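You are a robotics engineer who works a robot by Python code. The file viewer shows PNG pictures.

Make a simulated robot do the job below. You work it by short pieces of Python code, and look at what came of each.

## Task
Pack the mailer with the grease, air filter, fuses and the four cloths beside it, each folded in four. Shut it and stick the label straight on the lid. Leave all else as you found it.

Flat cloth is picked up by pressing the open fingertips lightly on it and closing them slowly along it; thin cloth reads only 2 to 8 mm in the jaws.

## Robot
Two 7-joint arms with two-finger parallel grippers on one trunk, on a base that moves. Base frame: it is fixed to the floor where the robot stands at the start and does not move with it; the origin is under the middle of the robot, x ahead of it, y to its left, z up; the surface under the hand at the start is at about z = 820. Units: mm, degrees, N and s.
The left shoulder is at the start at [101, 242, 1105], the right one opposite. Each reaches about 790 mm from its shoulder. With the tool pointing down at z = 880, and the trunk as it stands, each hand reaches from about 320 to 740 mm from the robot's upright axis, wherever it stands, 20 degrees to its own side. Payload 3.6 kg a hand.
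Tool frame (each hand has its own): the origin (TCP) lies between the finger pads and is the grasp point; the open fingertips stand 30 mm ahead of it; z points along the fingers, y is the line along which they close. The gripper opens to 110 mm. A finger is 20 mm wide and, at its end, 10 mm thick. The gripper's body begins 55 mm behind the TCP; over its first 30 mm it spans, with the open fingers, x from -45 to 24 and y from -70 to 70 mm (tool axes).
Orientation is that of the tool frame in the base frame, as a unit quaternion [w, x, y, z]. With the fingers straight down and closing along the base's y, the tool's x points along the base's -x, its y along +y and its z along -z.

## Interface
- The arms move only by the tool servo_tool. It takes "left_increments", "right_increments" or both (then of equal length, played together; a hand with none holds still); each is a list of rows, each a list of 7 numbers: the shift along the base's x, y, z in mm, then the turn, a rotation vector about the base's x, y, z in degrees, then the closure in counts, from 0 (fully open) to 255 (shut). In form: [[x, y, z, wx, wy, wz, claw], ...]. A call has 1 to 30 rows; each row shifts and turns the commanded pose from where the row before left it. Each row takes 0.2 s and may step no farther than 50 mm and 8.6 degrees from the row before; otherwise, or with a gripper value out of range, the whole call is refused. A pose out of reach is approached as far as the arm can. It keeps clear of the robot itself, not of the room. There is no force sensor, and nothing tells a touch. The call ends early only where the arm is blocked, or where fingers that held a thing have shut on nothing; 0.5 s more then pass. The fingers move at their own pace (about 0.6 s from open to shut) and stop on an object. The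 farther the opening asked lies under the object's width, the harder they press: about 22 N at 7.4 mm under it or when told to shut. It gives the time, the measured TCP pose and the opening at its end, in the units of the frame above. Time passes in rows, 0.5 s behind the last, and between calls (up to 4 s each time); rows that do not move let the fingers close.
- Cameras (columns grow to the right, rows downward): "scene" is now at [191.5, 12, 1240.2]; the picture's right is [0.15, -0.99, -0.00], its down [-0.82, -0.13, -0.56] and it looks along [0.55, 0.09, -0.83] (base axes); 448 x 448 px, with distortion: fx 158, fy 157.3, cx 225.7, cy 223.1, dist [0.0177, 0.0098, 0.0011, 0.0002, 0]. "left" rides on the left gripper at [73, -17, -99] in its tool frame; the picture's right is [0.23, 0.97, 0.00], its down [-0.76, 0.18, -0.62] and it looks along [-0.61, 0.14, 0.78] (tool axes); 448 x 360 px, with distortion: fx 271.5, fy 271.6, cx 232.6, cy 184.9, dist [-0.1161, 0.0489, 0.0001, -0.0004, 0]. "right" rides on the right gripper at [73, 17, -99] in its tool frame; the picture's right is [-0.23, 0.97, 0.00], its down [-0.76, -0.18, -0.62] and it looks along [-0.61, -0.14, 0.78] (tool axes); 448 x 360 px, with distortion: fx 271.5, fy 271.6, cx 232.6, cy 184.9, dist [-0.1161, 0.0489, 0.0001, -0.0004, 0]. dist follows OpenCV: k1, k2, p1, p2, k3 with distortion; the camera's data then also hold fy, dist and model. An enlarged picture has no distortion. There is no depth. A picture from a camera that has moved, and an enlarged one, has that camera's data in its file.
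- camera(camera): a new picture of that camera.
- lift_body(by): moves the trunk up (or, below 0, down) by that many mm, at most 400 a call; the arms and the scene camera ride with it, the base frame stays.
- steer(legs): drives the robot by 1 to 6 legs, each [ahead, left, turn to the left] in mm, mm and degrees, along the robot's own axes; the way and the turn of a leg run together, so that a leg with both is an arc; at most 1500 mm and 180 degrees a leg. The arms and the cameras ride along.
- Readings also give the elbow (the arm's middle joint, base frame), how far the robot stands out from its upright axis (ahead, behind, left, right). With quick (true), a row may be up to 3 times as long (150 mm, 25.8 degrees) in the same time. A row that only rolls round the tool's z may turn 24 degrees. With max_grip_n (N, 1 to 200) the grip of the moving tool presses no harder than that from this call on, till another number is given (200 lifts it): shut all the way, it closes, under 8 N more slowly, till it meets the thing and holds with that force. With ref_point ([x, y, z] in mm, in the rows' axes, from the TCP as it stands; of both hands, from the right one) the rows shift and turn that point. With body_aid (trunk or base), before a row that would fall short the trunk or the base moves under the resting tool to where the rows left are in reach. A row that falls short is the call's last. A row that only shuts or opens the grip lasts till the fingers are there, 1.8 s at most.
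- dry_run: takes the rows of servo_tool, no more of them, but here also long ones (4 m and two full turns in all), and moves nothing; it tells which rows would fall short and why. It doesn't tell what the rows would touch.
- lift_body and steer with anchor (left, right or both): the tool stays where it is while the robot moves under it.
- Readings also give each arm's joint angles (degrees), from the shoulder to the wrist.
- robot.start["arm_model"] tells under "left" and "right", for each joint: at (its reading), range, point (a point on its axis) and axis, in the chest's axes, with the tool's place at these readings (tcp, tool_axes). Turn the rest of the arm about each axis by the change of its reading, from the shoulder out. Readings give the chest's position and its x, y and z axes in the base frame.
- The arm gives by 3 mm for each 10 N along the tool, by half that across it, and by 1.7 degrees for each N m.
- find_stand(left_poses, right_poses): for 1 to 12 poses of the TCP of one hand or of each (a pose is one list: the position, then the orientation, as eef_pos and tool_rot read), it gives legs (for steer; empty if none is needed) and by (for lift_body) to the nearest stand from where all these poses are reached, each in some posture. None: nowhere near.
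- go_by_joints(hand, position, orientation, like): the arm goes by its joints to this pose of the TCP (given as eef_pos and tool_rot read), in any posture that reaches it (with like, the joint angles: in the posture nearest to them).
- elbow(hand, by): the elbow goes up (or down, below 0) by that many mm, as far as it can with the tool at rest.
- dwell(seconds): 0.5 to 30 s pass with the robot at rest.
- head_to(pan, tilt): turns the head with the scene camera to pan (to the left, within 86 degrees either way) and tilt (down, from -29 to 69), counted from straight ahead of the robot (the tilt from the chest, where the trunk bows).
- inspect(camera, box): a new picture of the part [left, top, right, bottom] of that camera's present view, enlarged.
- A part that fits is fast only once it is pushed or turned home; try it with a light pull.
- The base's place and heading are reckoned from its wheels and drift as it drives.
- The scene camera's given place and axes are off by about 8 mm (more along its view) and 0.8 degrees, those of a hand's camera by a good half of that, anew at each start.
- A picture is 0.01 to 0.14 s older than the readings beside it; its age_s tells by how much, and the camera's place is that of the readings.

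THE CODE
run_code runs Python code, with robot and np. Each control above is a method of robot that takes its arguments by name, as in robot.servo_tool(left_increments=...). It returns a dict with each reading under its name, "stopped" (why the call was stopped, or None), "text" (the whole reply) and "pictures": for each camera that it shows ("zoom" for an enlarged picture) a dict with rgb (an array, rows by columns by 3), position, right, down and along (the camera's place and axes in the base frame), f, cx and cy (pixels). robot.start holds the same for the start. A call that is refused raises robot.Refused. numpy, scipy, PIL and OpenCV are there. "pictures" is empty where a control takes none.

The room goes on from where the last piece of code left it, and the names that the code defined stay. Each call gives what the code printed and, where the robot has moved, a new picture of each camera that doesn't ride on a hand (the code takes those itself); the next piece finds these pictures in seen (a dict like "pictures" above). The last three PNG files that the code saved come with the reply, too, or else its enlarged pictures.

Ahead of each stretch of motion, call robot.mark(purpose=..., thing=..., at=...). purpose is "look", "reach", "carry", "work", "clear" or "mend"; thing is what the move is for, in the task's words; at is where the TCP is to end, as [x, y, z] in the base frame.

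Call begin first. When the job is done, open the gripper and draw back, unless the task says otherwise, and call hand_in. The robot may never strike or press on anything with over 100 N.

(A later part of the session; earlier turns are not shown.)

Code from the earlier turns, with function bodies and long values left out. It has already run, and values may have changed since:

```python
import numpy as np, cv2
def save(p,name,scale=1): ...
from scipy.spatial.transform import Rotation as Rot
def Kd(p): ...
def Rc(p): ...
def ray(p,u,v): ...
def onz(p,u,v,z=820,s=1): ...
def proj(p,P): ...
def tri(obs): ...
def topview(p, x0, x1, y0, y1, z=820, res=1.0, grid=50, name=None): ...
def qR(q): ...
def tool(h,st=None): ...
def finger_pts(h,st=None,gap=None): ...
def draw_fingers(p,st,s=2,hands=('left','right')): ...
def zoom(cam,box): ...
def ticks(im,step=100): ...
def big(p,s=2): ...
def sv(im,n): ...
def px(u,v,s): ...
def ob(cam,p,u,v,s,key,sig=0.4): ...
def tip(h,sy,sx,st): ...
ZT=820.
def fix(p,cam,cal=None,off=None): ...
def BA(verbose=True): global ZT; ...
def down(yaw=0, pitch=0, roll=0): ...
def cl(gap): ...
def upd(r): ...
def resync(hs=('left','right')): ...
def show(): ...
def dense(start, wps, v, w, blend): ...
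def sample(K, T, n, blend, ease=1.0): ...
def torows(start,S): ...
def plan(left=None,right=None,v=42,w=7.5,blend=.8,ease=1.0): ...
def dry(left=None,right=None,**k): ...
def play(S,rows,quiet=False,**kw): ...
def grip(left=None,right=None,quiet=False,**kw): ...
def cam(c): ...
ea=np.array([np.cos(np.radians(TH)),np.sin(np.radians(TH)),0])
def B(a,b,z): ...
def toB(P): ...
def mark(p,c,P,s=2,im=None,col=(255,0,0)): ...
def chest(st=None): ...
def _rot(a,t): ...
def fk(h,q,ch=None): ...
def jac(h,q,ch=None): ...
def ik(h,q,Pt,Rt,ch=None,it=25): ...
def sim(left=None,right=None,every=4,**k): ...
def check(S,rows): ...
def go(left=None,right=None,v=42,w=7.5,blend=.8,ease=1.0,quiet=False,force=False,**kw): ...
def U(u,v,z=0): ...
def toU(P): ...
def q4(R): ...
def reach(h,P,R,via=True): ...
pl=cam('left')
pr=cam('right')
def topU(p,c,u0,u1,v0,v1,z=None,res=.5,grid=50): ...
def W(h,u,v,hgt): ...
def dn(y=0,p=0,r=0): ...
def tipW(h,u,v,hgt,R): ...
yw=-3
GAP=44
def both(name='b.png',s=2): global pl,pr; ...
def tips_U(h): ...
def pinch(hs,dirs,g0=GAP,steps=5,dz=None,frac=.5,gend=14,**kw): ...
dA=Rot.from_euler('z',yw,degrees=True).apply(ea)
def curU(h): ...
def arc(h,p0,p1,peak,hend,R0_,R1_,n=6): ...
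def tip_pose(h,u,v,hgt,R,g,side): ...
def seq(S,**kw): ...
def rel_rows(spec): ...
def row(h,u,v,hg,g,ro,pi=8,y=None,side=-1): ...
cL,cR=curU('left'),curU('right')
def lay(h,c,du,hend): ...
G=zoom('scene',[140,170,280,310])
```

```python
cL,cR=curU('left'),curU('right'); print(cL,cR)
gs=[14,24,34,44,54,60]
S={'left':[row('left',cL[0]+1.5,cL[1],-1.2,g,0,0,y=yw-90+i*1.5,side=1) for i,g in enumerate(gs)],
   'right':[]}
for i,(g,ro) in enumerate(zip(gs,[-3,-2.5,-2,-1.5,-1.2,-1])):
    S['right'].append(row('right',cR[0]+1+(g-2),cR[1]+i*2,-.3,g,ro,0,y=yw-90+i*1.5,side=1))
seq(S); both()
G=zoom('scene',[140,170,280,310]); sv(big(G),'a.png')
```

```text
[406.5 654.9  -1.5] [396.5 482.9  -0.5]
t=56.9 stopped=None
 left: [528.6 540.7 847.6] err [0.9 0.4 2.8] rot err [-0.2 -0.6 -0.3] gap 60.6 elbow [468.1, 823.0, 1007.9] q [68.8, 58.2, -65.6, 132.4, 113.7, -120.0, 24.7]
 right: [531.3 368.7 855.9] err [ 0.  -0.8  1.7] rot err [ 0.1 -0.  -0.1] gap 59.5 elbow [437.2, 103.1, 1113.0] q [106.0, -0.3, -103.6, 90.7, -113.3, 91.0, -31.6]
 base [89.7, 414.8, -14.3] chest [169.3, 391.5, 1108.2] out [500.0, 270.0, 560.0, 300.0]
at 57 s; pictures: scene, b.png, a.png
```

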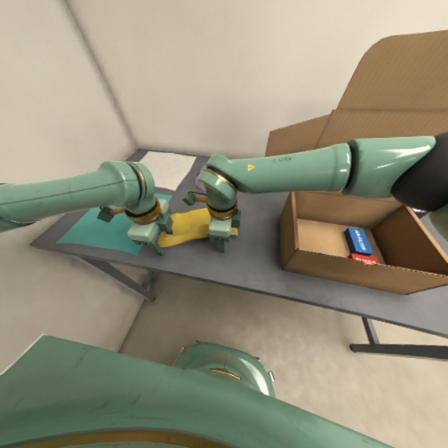

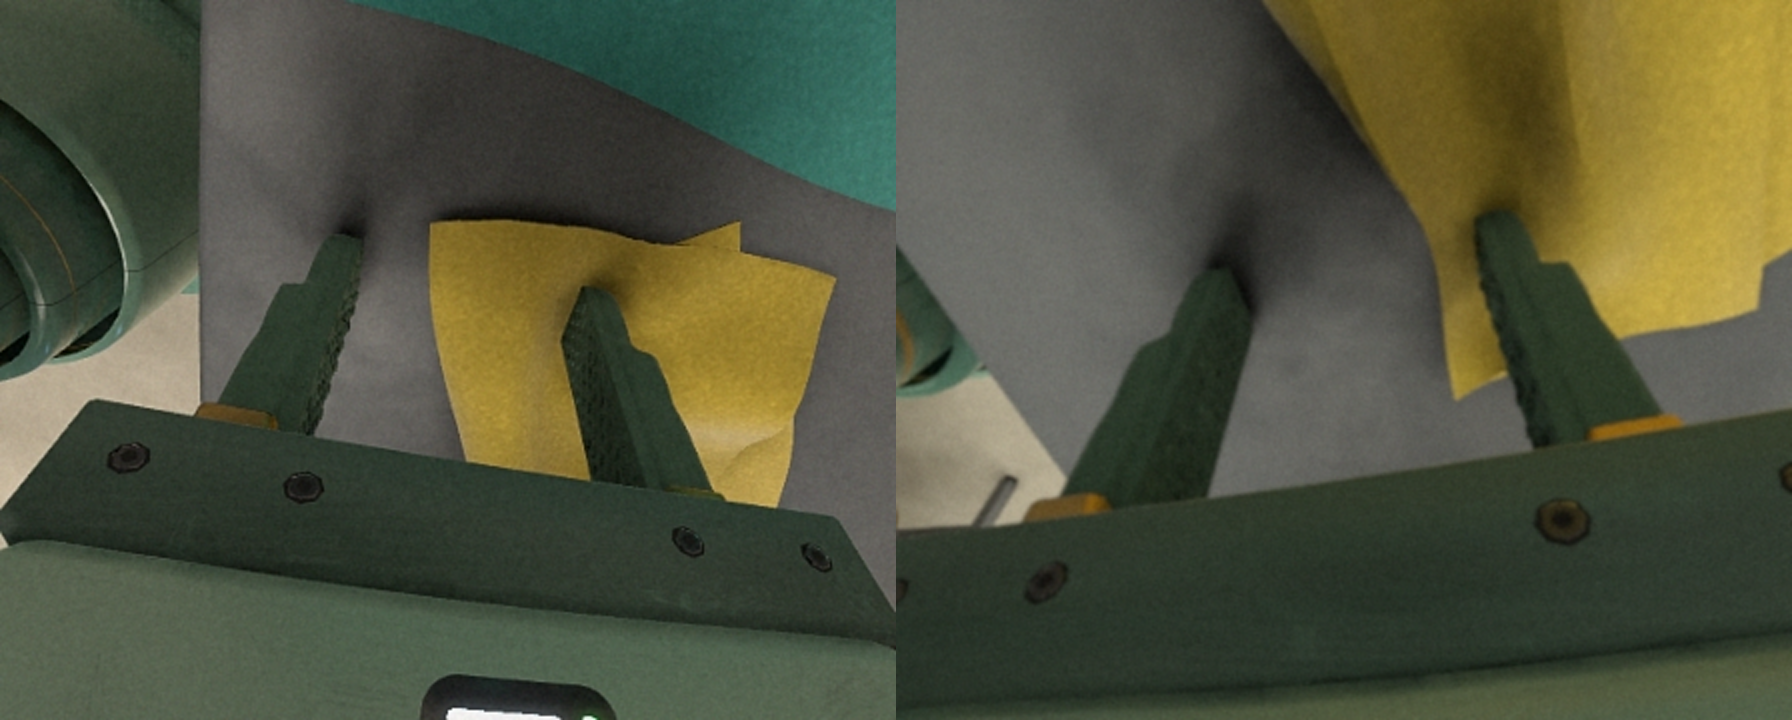

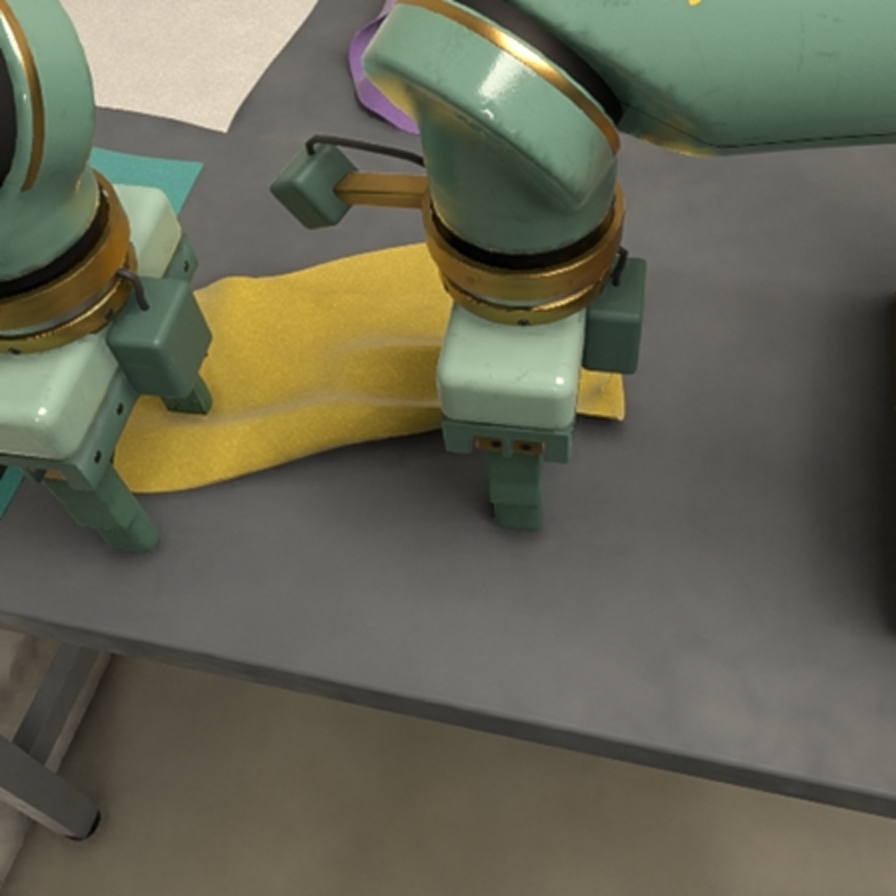

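```python
cL,cR=curU('left'),curU('right')
robot.mark(purpose='clear',thing='yellow cloth',at=W('right',cR[0]+30,cR[1]-30,120).tolist())
go(left=[(W('left',cL[0],cL[1],30),None,None),(W('left',420,700,120),dn(-90),cl(GAP))],right=[(W('right',cR[0],cR[1],30),dn(-85),None),(W('right',440,440,130),dn(-90),cl(GAP))],v=35)
both()
G=zoom('scene',[140,160,280,300]); sv(np.hstack([big(G)[:800,:896],topU(G,'scene',300,620,400,720,z=ZT+4,res=.4)]),'a.png')
```

```text
t=58.7 stopped=None
 left: [580.5 576.9 966.1] err [0.5 0.9 0.1] rot err [-0.1  0.2  0.2] gap 45.4 elbow [474.9, 836.0, 1080.1] q [90.5, 62.6, -64.5, 122.9, 142.0, -132.8, 18.9]
 right: [532.7 316.3 984.9] err [ 0.3 -0.7  0.9] rot err [ 0.1 -0.2 -0.2] gap 45.8 elbow [410.9, 54.0, 1194.9] q [120.8, 9.9, -96.9, 97.1, -104.7, 101.4, -36.2]
 base [89.6, 414.8, -14.3] chest [170.2, 391.6, 1108.2] out [510.0, 270.0, 580.0, 320.0]
at 59 s; pictures: scene, b.png, a.png
```

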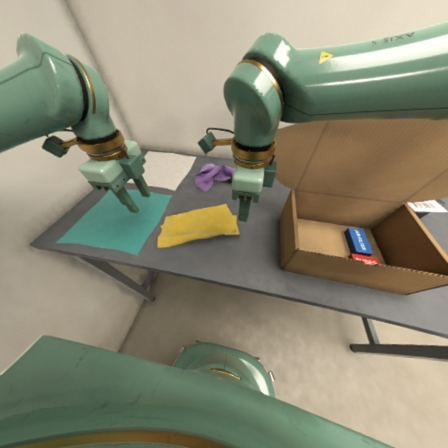

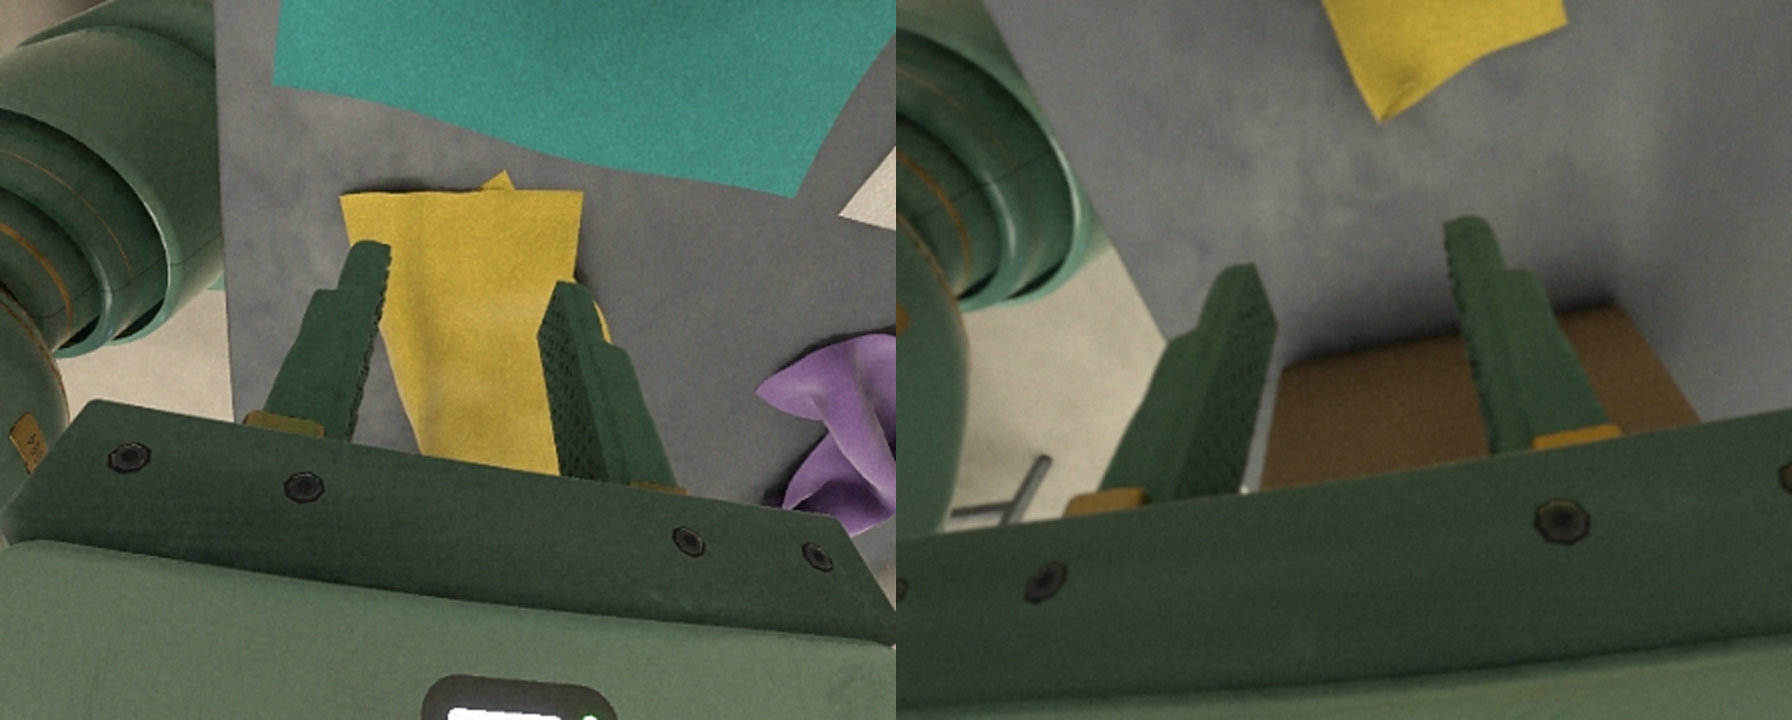

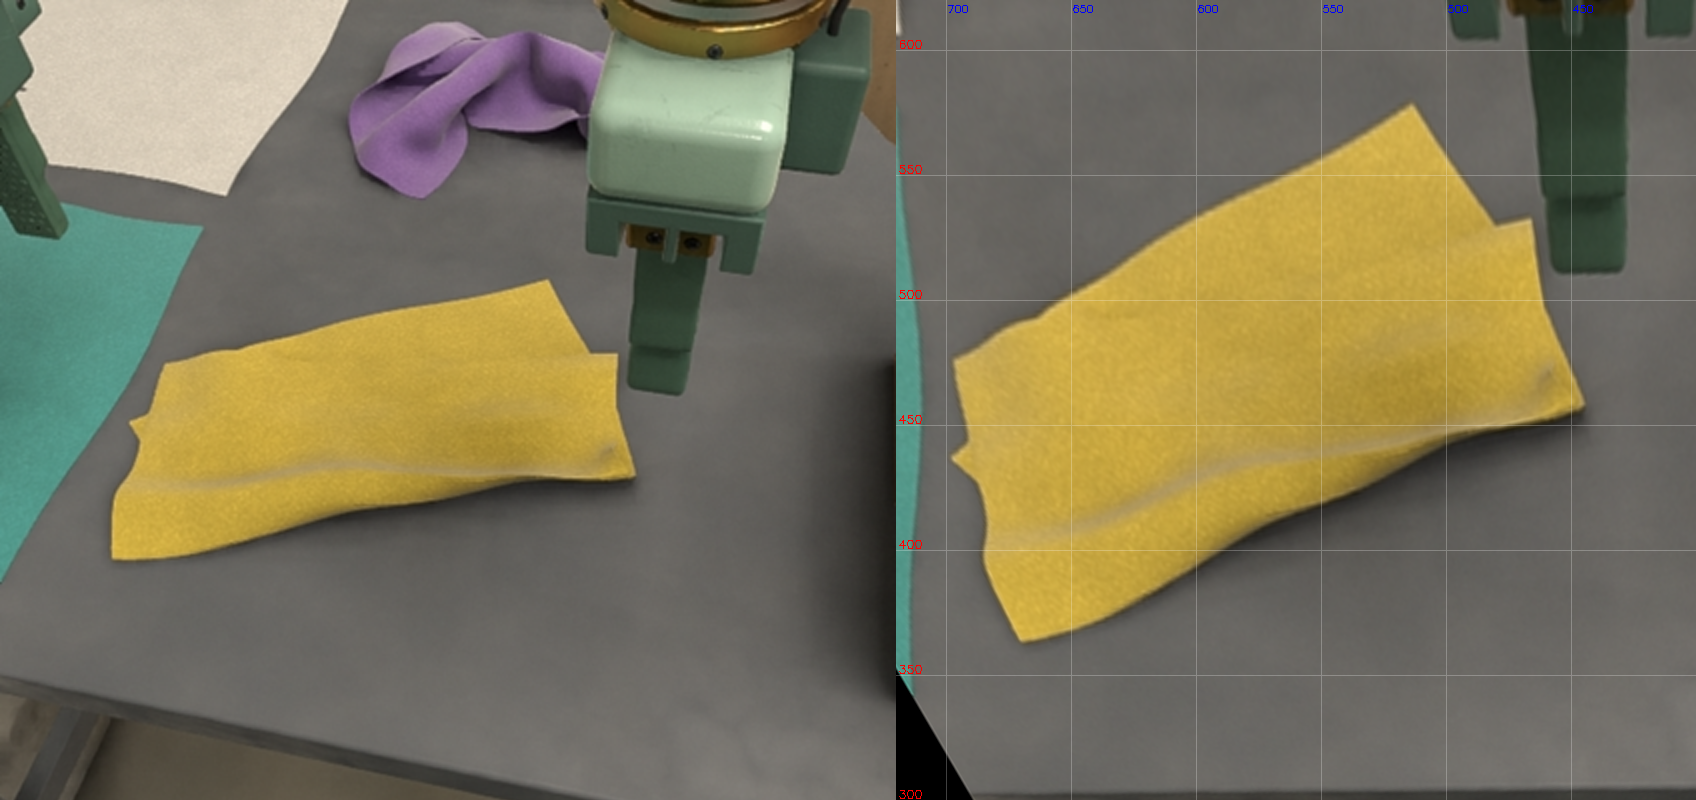

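```python
g=fix(G,'scene')
for n,c,p,a,b in[('topFR','right',pr,(1567-896,22),(617,354)),('NR','right',pr,(1380-896,122),(636,477)),('topFL','left',pl,(583,192),(164,365)),('botFL','left',pl,(504,170),(129,422)),('NL','left',pl,(340,196),(112,559))]:
    X,e=tri([(fix(p,c),*a,2),(g,*b,2)]); print(n,toU(X),e,'hand-only z+3',toU(onz(fix(p,c),*a,ZT+3,2)),'scene-only',toU(onz(g,*b,ZT+3,2)))
```

```text
topFR [530.2 466.5 824.8] [0.7, 0.7] hand-only z+3 [530.7 466.7 821.9] scene-only [533.  466.2 821.9]
NR [449.8 445.  833. ] [1.4, 1.4] hand-only z+3 [449.  443.7 821.9] scene-only [457.9 444.1 821.9]
topFL [477.3 699.8 818.7] [0.6, 0.6] hand-only z+3 [475.8 701.  821.9] scene-only [475.6 697.5 821.9]
botFL [438.  700.7 819. ] [1.1, 1.1] hand-only z+3 [436.6 702.1 821.9] scene-only [437.2 698.5 821.9]
NL [364.  671.6 820.5] [0.4, 0.4] hand-only z+3 [363.8 672.4 821.9] scene-only [363.7 670.6 821.9]
at 59 s; pictures: none, as the robot has not moved
```

```python
robot.mark(purpose='mend',thing='yellow cloth, take the top corners to lay the fold afresh',at=W('right',498,470,0).tolist())
Rq=dn(12-90); pL=(448.6,683.8); pR=(497.6,469.9)
go(left=[(W('left',*pL,35),Rq,cl(GAP)),(W('left',*pL,10),Rq,None),(W('left',*pL,-1.6),Rq,None,8)],
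   right=[(W('right',*pR,45),Rq,cl(GAP)),(W('right',*pR,10),Rq,None),(W('right',*pR,-.3),Rq,None,8)],v=32)
both()
```

```text
t=60.6 stopped=None
 left: [603.7 553.1 846.8] err [-0.  -0.2  2.4] rot err [-0.1  0.4 -0.1] gap 42.6 elbow [477.8, 812.2, 1009.0] q [70.9, 55.6, -63.0, 115.9, 115.3, -120.1, 18.3]
 right: [595.7 331.3 855.9] err [ 0.2 -0.5  2.2] rot err [ 0.1  0.2 -0.2] gap 42.9 elbow [436.8, 100.1, 1115.1] q [106.8, 0.4, -105.9, 77.5, -109.1, 89.9, -53.0]
 base [89.6, 414.8, -14.3] chest [169.5, 391.4, 1107.6] out [570.0, 270.0, 560.0, 300.0]
at 61 s; pictures: scene, b.png
```

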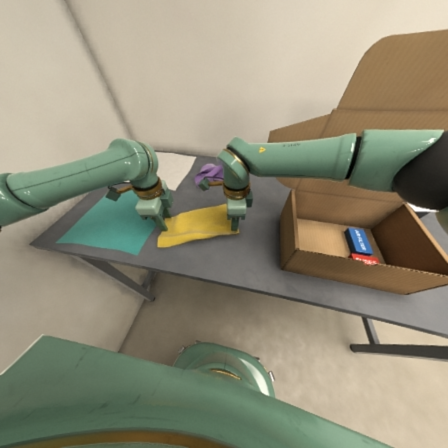

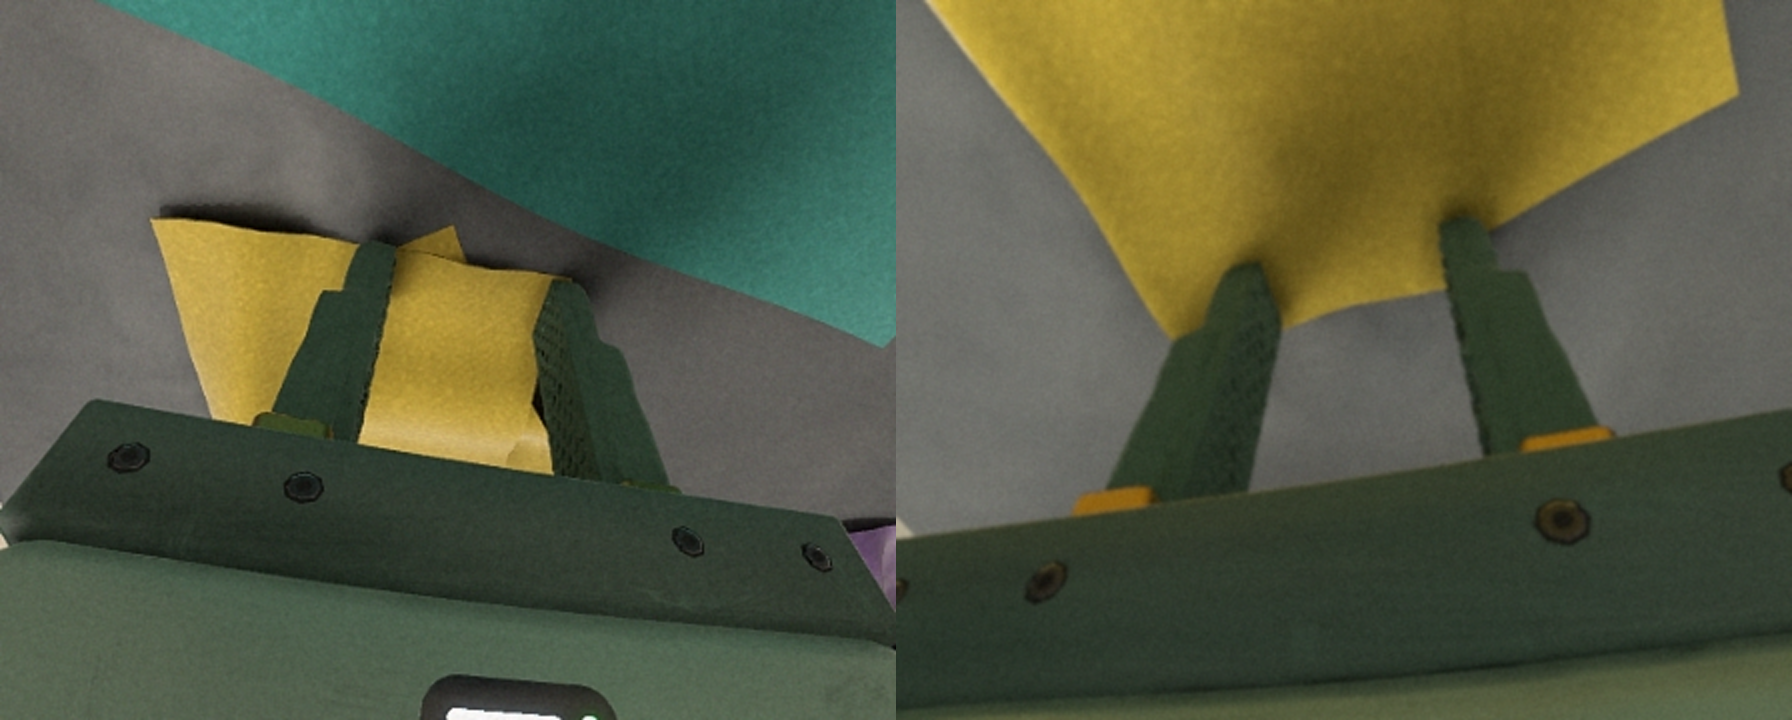

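```python
dB=-Rot.from_euler('z',12,degrees=True).apply(ea)
r=pinch(('left','right'),dict(left=dB,right=dB),g0=43,dz=dict(left=0,right=.3))
both('a.png')
cL,cR=curU('left'),curU('right'); print(cL,cR)
go(left=[(W('left',cL[0]-6,cL[1],50),None,None)],right=[(W('right',cR[0]-6,cR[1],50),None,None)],v=25)
both()
G=zoom('scene',[140,150,280,290]); sv(big(G),'c.png')
```

```text
t=62.3 stopped=None
 left: [585.2 554.1 847.1] err [1.5 0.  2.7] rot err [-0.2 -0.1  0.1] gap 3.9 elbow [471.9, 820.1, 1011.2] q [70.1, 57.6, -63.4, 120.6, 114.6, -119.0, 20.8]
 right: [575.7 332.2 856.2] err [ 0.2 -0.4  2.2] rot err [ 0.3 -0.2 -0.1] gap 4.0 elbow [434.2, 88.0, 1118.0] q [107.2, 2.5, -105.6, 84.1, -110.4, 89.1, -48.0]
 base [89.7, 414.8, -14.3] chest [169.9, 391.3, 1107.5] out [550.0, 270.0, 560.0, 300.0]
[429.  679.6  -1.6] [478.  465.7   0. ]
t=63.6 stopped=None
 left: [578.4 555.8 896. ] err [0.5 0.3 0. ] rot err [0.2 0.1 0.3] gap 2.1 elbow [480.2, 823.1, 1041.1] q [79.5, 59.1, -65.3, 123.6, 125.8, -124.6, 27.3]
 right: [569.9 333.7 904.9] err [ 0.2 -0.4  0.9] rot err [ 0.   0.  -0.1] gap 2.1 elbow [431.1, 85.1, 1149.0] q [112.8, 3.3, -103.2, 86.6, -107.4, 93.5, -49.1]
 base [89.6, 414.8, -14.3] chest [170.5, 391.4, 1107.4] out [540.0, 270.0, 570.0, 300.0]
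at 64 s; pictures: scene, a.png, b.png, c.png
```

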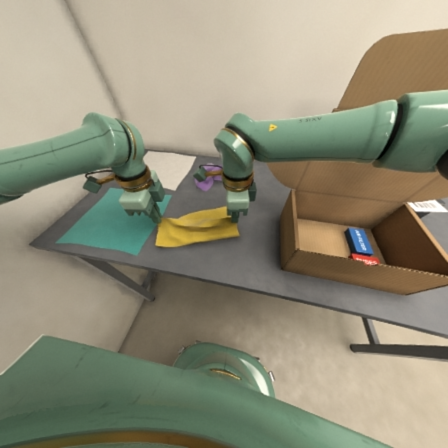

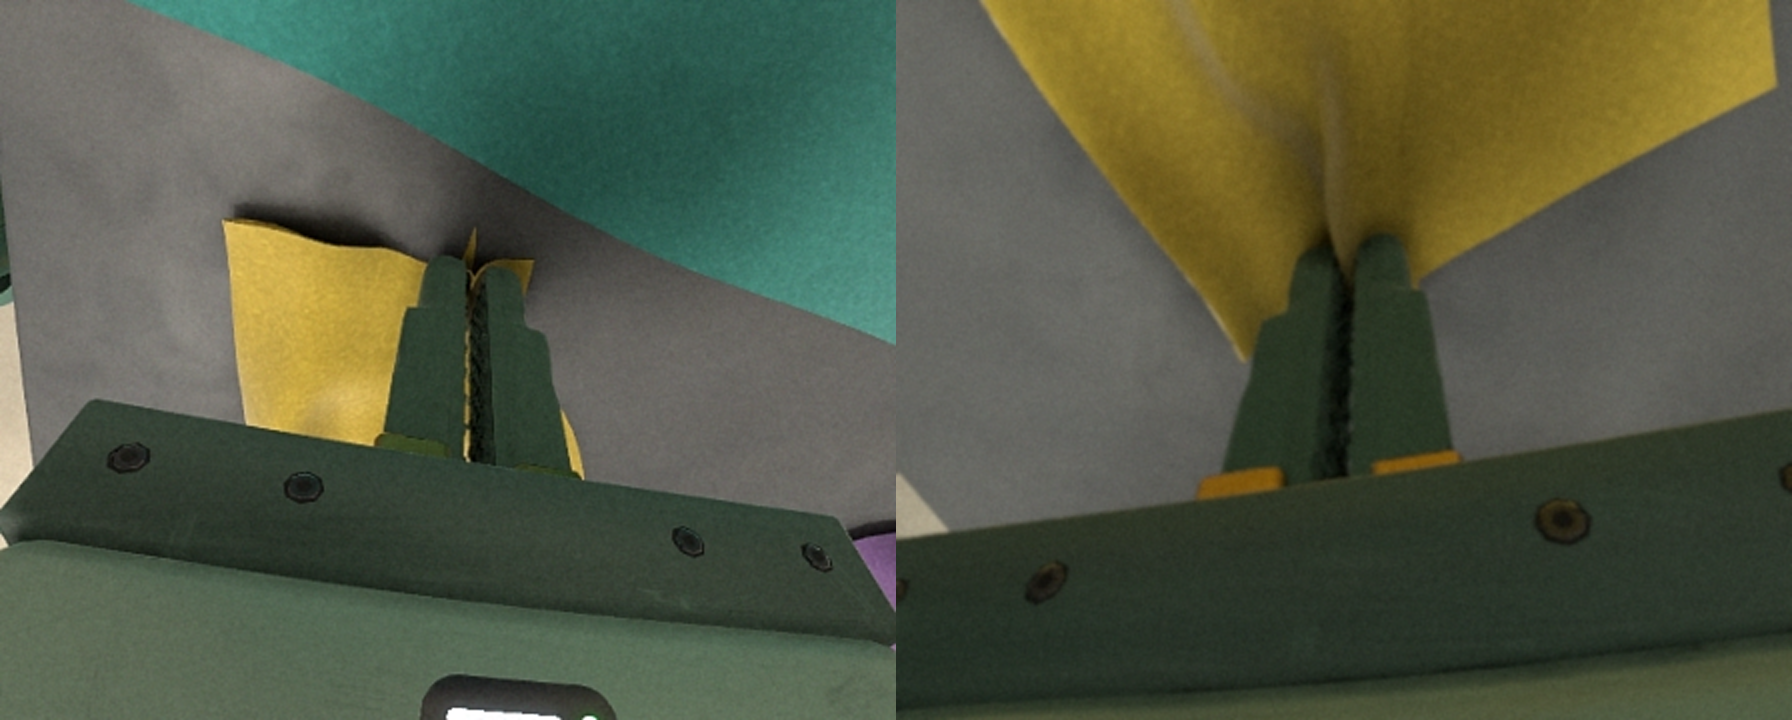

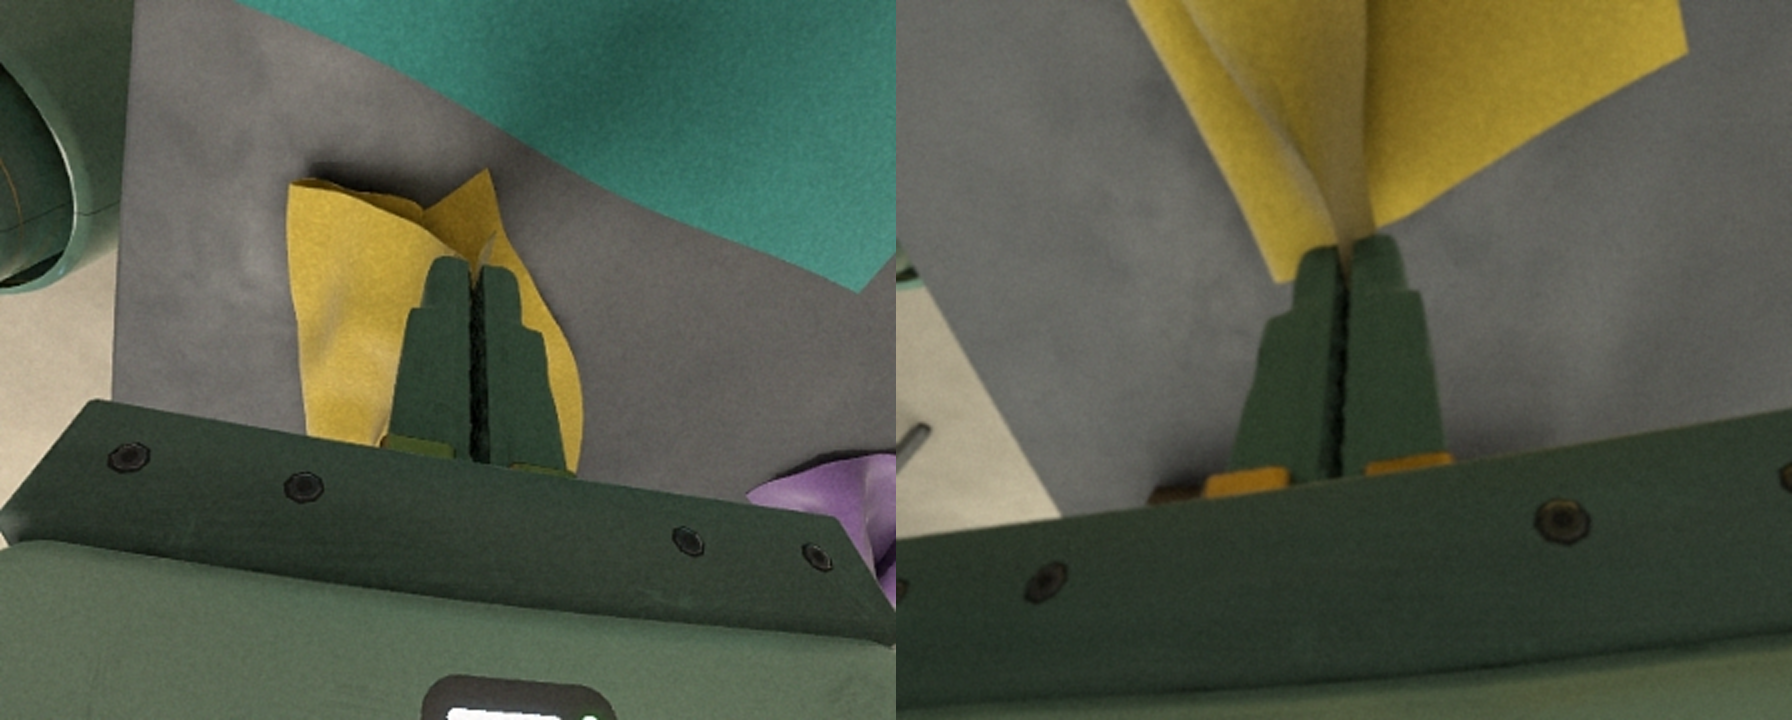

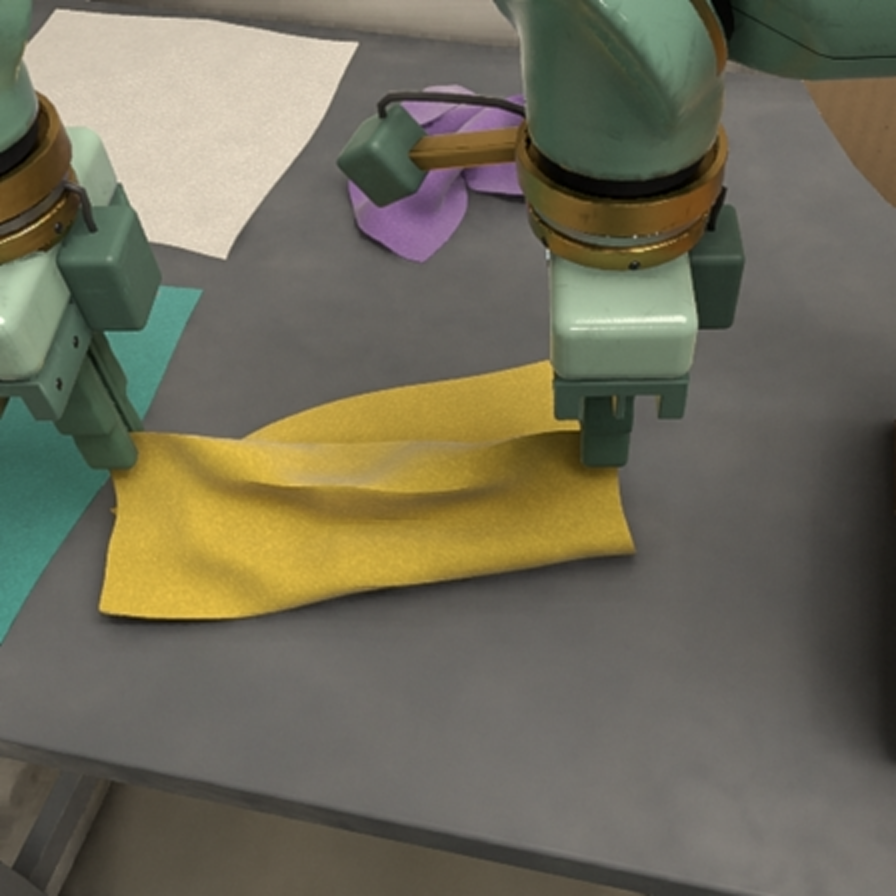

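```python
R9=dn(-90)
wl=[(W('left',440,685,130),dn(-84),None),(W('left',500,690,215),R9,None),(W('left',535,690,222),R9,None)]
wr=[(W('right',470,462,130),dn(-84),None),(W('right',505,461,215),R9,None),(W('right',535,461,222),R9,None)]
sim(left=wl,right=wr,v=28,every=50)
go(left=wl,right=wr,v=28)
both()
G=zoom('scene',[120,80,300,260]); sv(big(G),'c.png')
```

```text
l 8 [ 689.  538. 1068.] q [ 110.   44.  -71.   88.  156. -150.   18.] elb [ 532.  751. 1140.] err 0.0
r 8 [ 630.  314. 1076.] q [ 130.   -3. -102.   59.  -99.  114.  -68.] elb [ 411.  127. 1236.] err 0.0
t=65.9 stopped=None
 left: [ 689.8  538.3 1068. ] err [0.8 0.2 0. ] rot err [-0.2  0.3  0.3] gap 2.1 elbow [525.1, 757.0, 1164.0] q [116.9, 45.2, -81.8, 87.3, 152.5, -138.6, 7.9]
 right: [ 629.6  313.8 1077.3] err [-0.  -0.2  1.3] rot err [ 0.3 -0.2  0.3] gap 2.1 elbow [410.9, 124.2, 1234.0] q [129.3, -2.7, -100.4, 59.3, -99.7, 114.6, -67.9]
 base [89.6, 414.8, -14.3] chest [170.3, 391.3, 1107.0] out [600.0, 270.0, 510.0, 300.0]
at 67 s; pictures: scene, b.png, c.png
```

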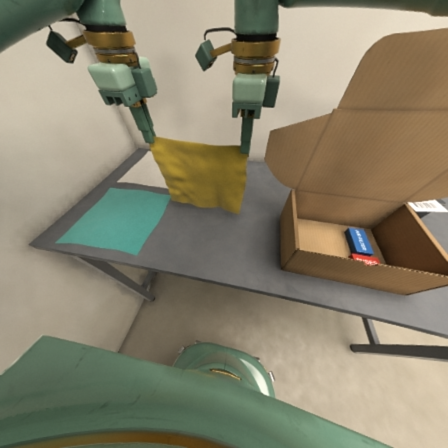

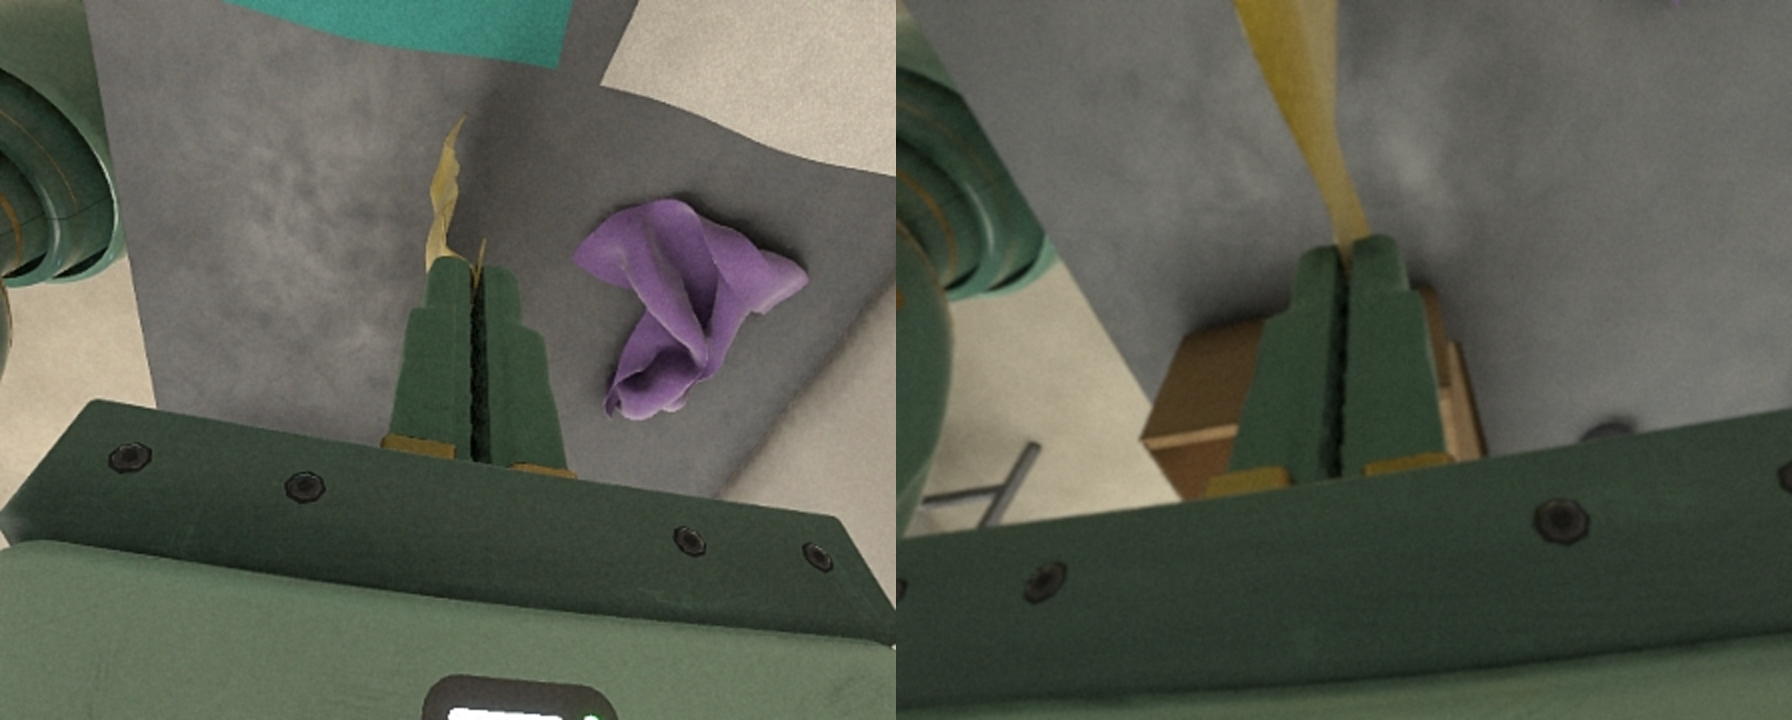

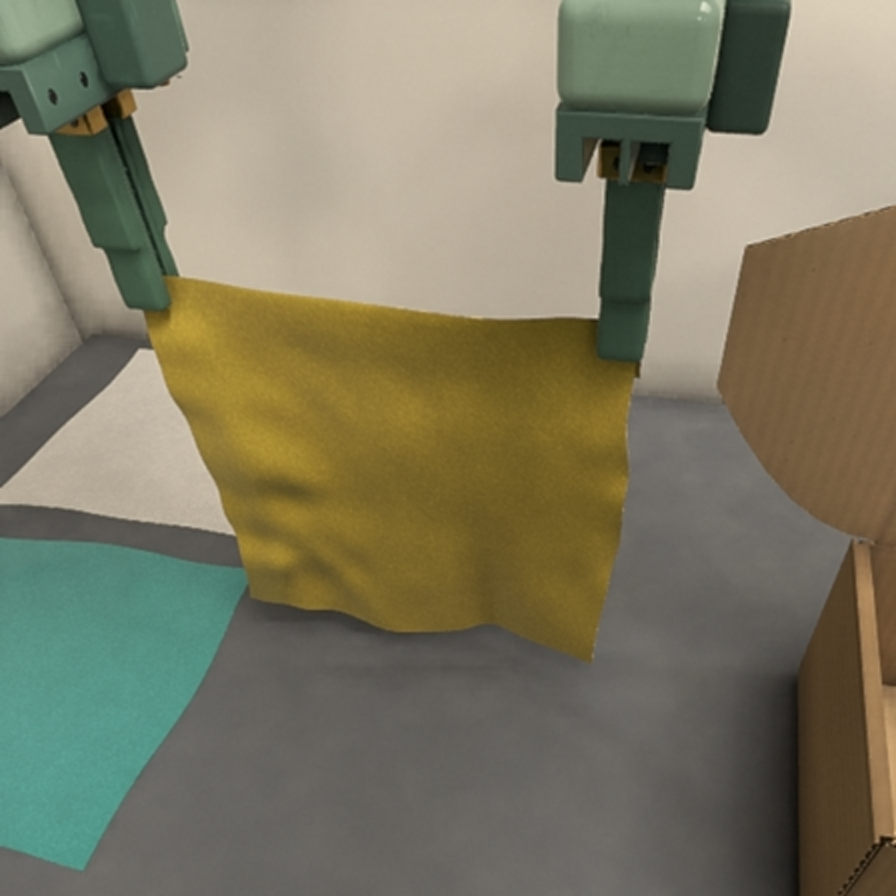

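```python
Z=zoom('right',[300,170,410,258]); sv(big(Z),'a.png')
print(toU(onz(fix(pr,'right'),1605-896,430,ZT+3,2)))
g=fix(G,'scene')
def onu(p,u,v,uu,s=2):
    u,v=px(u,v,s); w=toU(ray(p,u,v)); o=toU(p['position']); return o+w*(uu-o[0])/w[0]
for uv in[(251,598),(400,632),(592,661),(170,276),(480,318)]: print(onu(g,*uv,533)-[0,0,ZT])
Zp=zoom('left',[270,85,420,215]); sv(big(Zp),'b.png')
```

```text
[689.3 150.1 821.9]
[533.  697.9  22.1]
[533.  591.7  11.7]
[533.  458.7  13.5]
[533.  675.9 237.6]
[533.  525.1 233.3]
at 68 s; pictures: a.png, b.png
```

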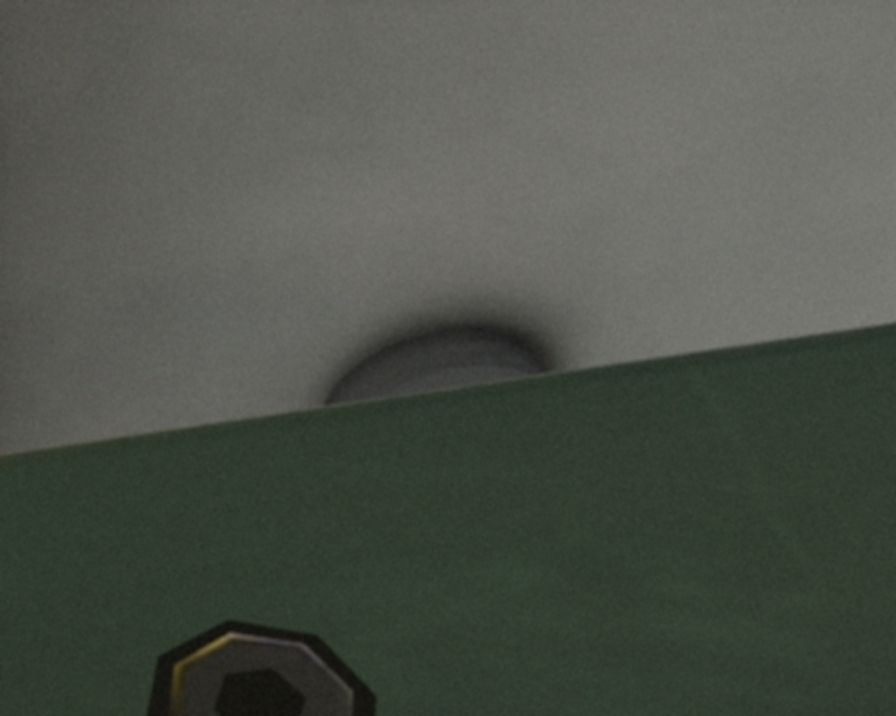

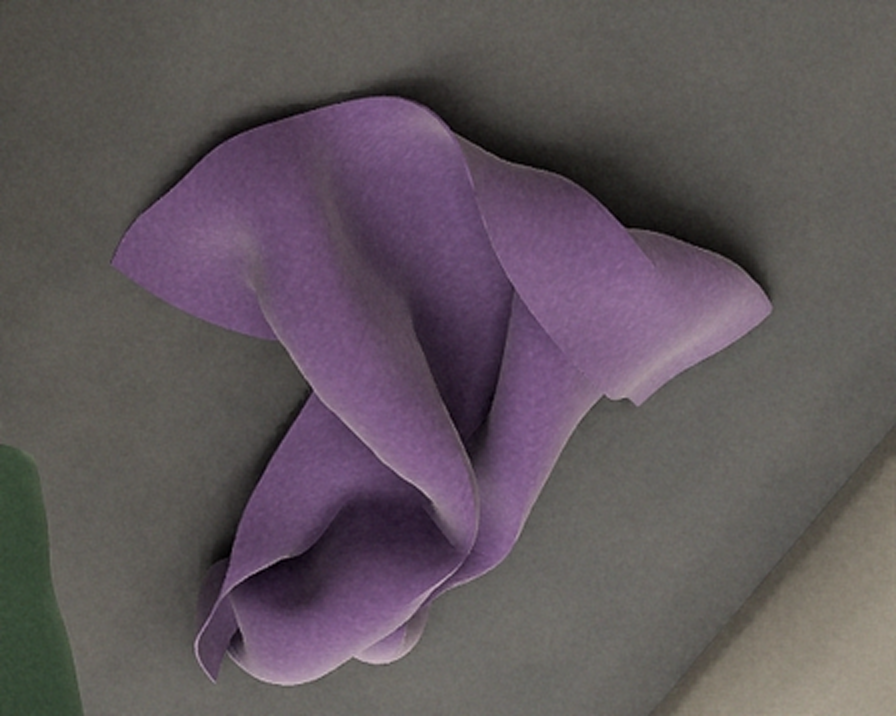

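```python
robot.mark(purpose='work',thing='yellow cloth, lay it folded in half',at=W('right',465,461,3).tolist())
wl=[(W('left',520,690,205),R9,None),(W('left',385,690,84),R9,None)]
wr=[(W('right',520,461,205),R9,None),(W('right',385,461,88),R9,None)]
go(left=wl,right=wr,v=24)
both()
G=zoom('scene',[120,130,280,290]); sv(big(G),'c.png')
```

```text
t=70.7 stopped=None
 left: [544.4 574.7 930. ] err [ 0.8 -0.2  0. ] rot err [0.1 0.1 0.2] gap 2.1 elbow [461.0, 851.1, 1093.9] q [97.7, 67.0, -79.9, 131.8, 131.1, -117.1, 14.4]
 right: [484.3 350.6 942.5] err [ 0.1 -0.2  0.5] rot err [-0.3 -0.1 -0. ] gap 2.1 elbow [422.9, 71.0, 1172.1] q [116.5, 6.3, -97.1, 106.0, -108.5, 97.6, -22.1]
 base [89.7, 414.8, -14.3] chest [170.6, 391.3, 1107.0] out [480.0, 270.0, 580.0, 310.0]
at 71 s; pictures: scene, b.png, c.png
```

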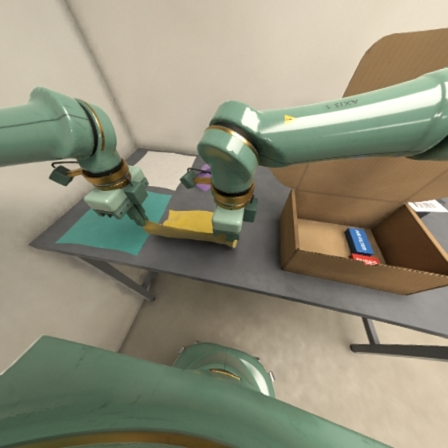

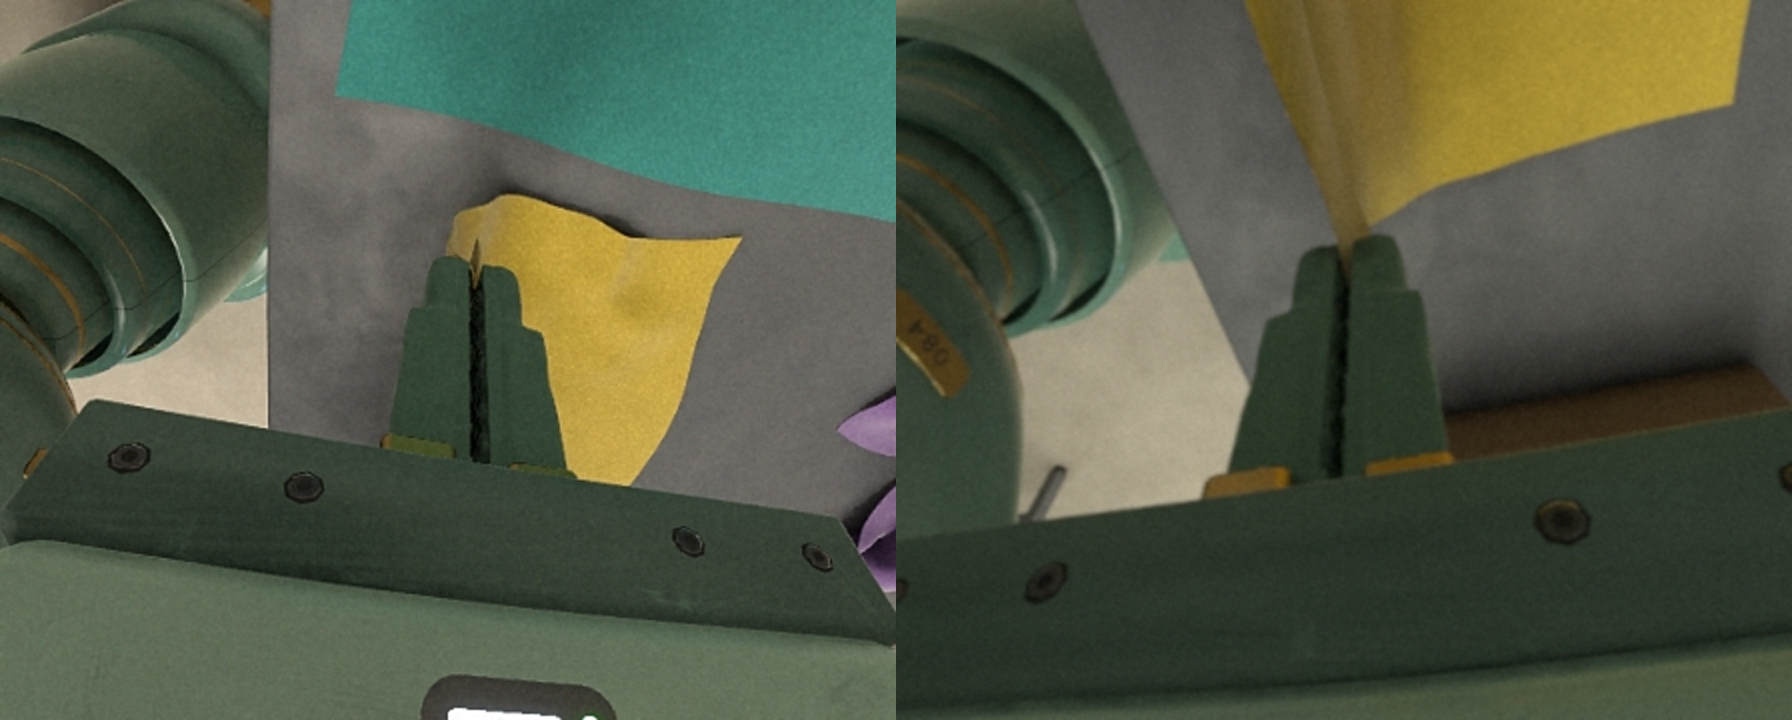

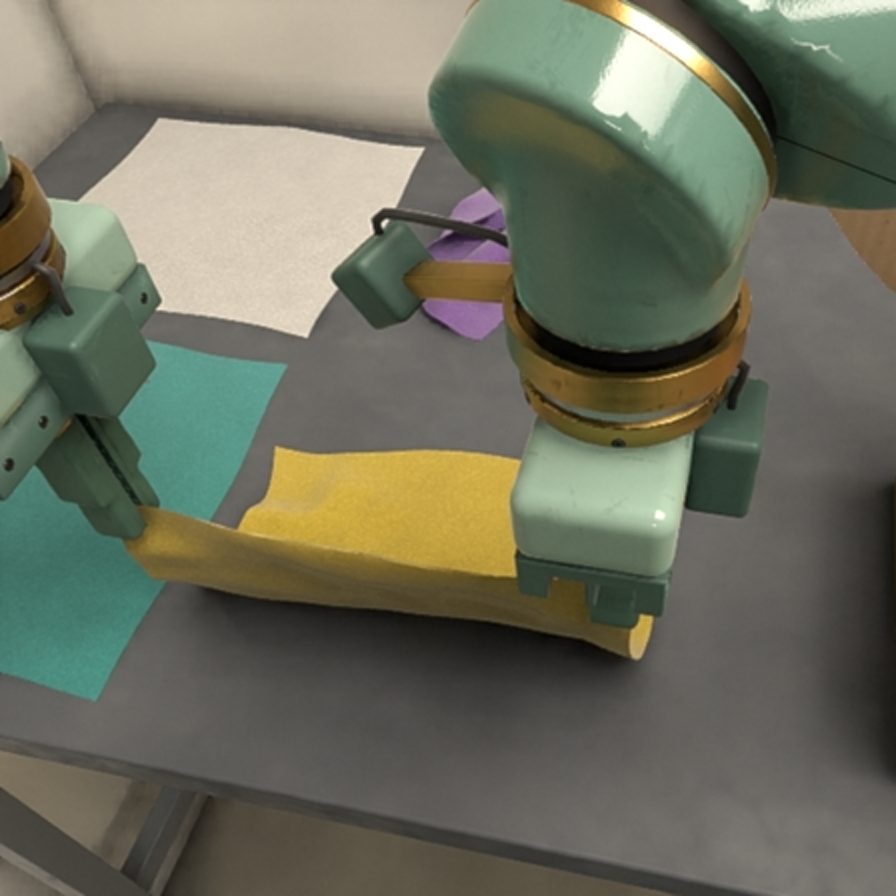

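```python
print(toU(onz(fix(pl,'left'),742,237,ZT+2,2)),toU(onz(fix(G,'scene'),275,447,ZT+2,2)),toU(onz(fix(G,'scene'),450,450,ZT+2,2)),toU(onz(fix(pr,'right'),1733-896,104,ZT+2,2)))
```

```text
[506.3 699.7 820.9] [508.4 698.5 820.9] [528.8 591.5 820.9] [523.6 455.7 820.9]
at 71 s; pictures: none, as the robot has not moved
```

```python
def over(h,u1,v1,hend):
    c=curU(h)
    return [(W(h,c[0]+.45*(u1-c[0]),v1,c[2]*.68),None,None),(W(h,u1-2,v1,26),None,None),(W(h,u1+8,v1,14),None,None,14),(W(h,u1,v1,3),None,None,9),(W(h,u1-1,v1,hend),None,None,6)]
go(left=over('left',464,690,-1),right=over('right',478,463,0),v=20,blend=.4)
both('a.png')
cL,cR=curU('left'),curU('right')
gs=[14,26,38,48]
S={'left':[row('left',cL[0]-1.5,cL[1],-1,g,0,0,y=-90) for g in gs],'right':[row('right',cR[0]-1.5,cR[1],0,g,0,0,y=-90) for g in gs]}
seq(S); both()
G=zoom('scene',[140,160,280,300]); sv(big(G),'c.png')
```

```text
t=73.3 stopped=None
 left: [620.  555.7 846.9] err [ 0.8 -0.1  1.9] rot err [ 0.2 -0.  -0. ] gap 2.1 elbow [489.9, 812.9, 1046.9] q [84.8, 57.3, -79.5, 112.6, 113.7, -108.5, -0.3]
 right: [574.5 329.7 856. ] err [ 0.6 -0.5  2. ] rot err [-0.1 -0.1 -0.2] gap 2.1 elbow [434.1, 87.0, 1117.0] q [107.2, 2.8, -105.4, 84.6, -111.0, 89.8, -36.0]
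 base [89.7, 414.8, -14.3] chest [170.1, 391.2, 1107.1] out [550.0, 270.0, 560.0, 300.0]
t=74.4 stopped=None
 left: [640.8 550.2 846.2] err [-0.2 -0.   1.2] rot err [0.2 0.3 0.2] gap 47.7 elbow [499.0, 801.0, 1045.0] q [85.2, 54.5, -79.0, 106.9, 114.3, -109.0, -3.0]
 right: [595.2 324.3 856.2] err [-0.5 -0.4  2.2] rot err [ 0.3  0.2 -0.2] gap 48.1 elbow [436.1, 93.0, 1115.1] q [106.8, 1.7, -105.6, 78.6, -109.4, 90.0, -41.2]
 base [89.6, 414.9, -14.3] chest [169.9, 391.3, 1107.2] out [570.0, 270.0, 550.0, 300.0]
at 74 s; pictures: scene, a.png, b.png, c.png
```

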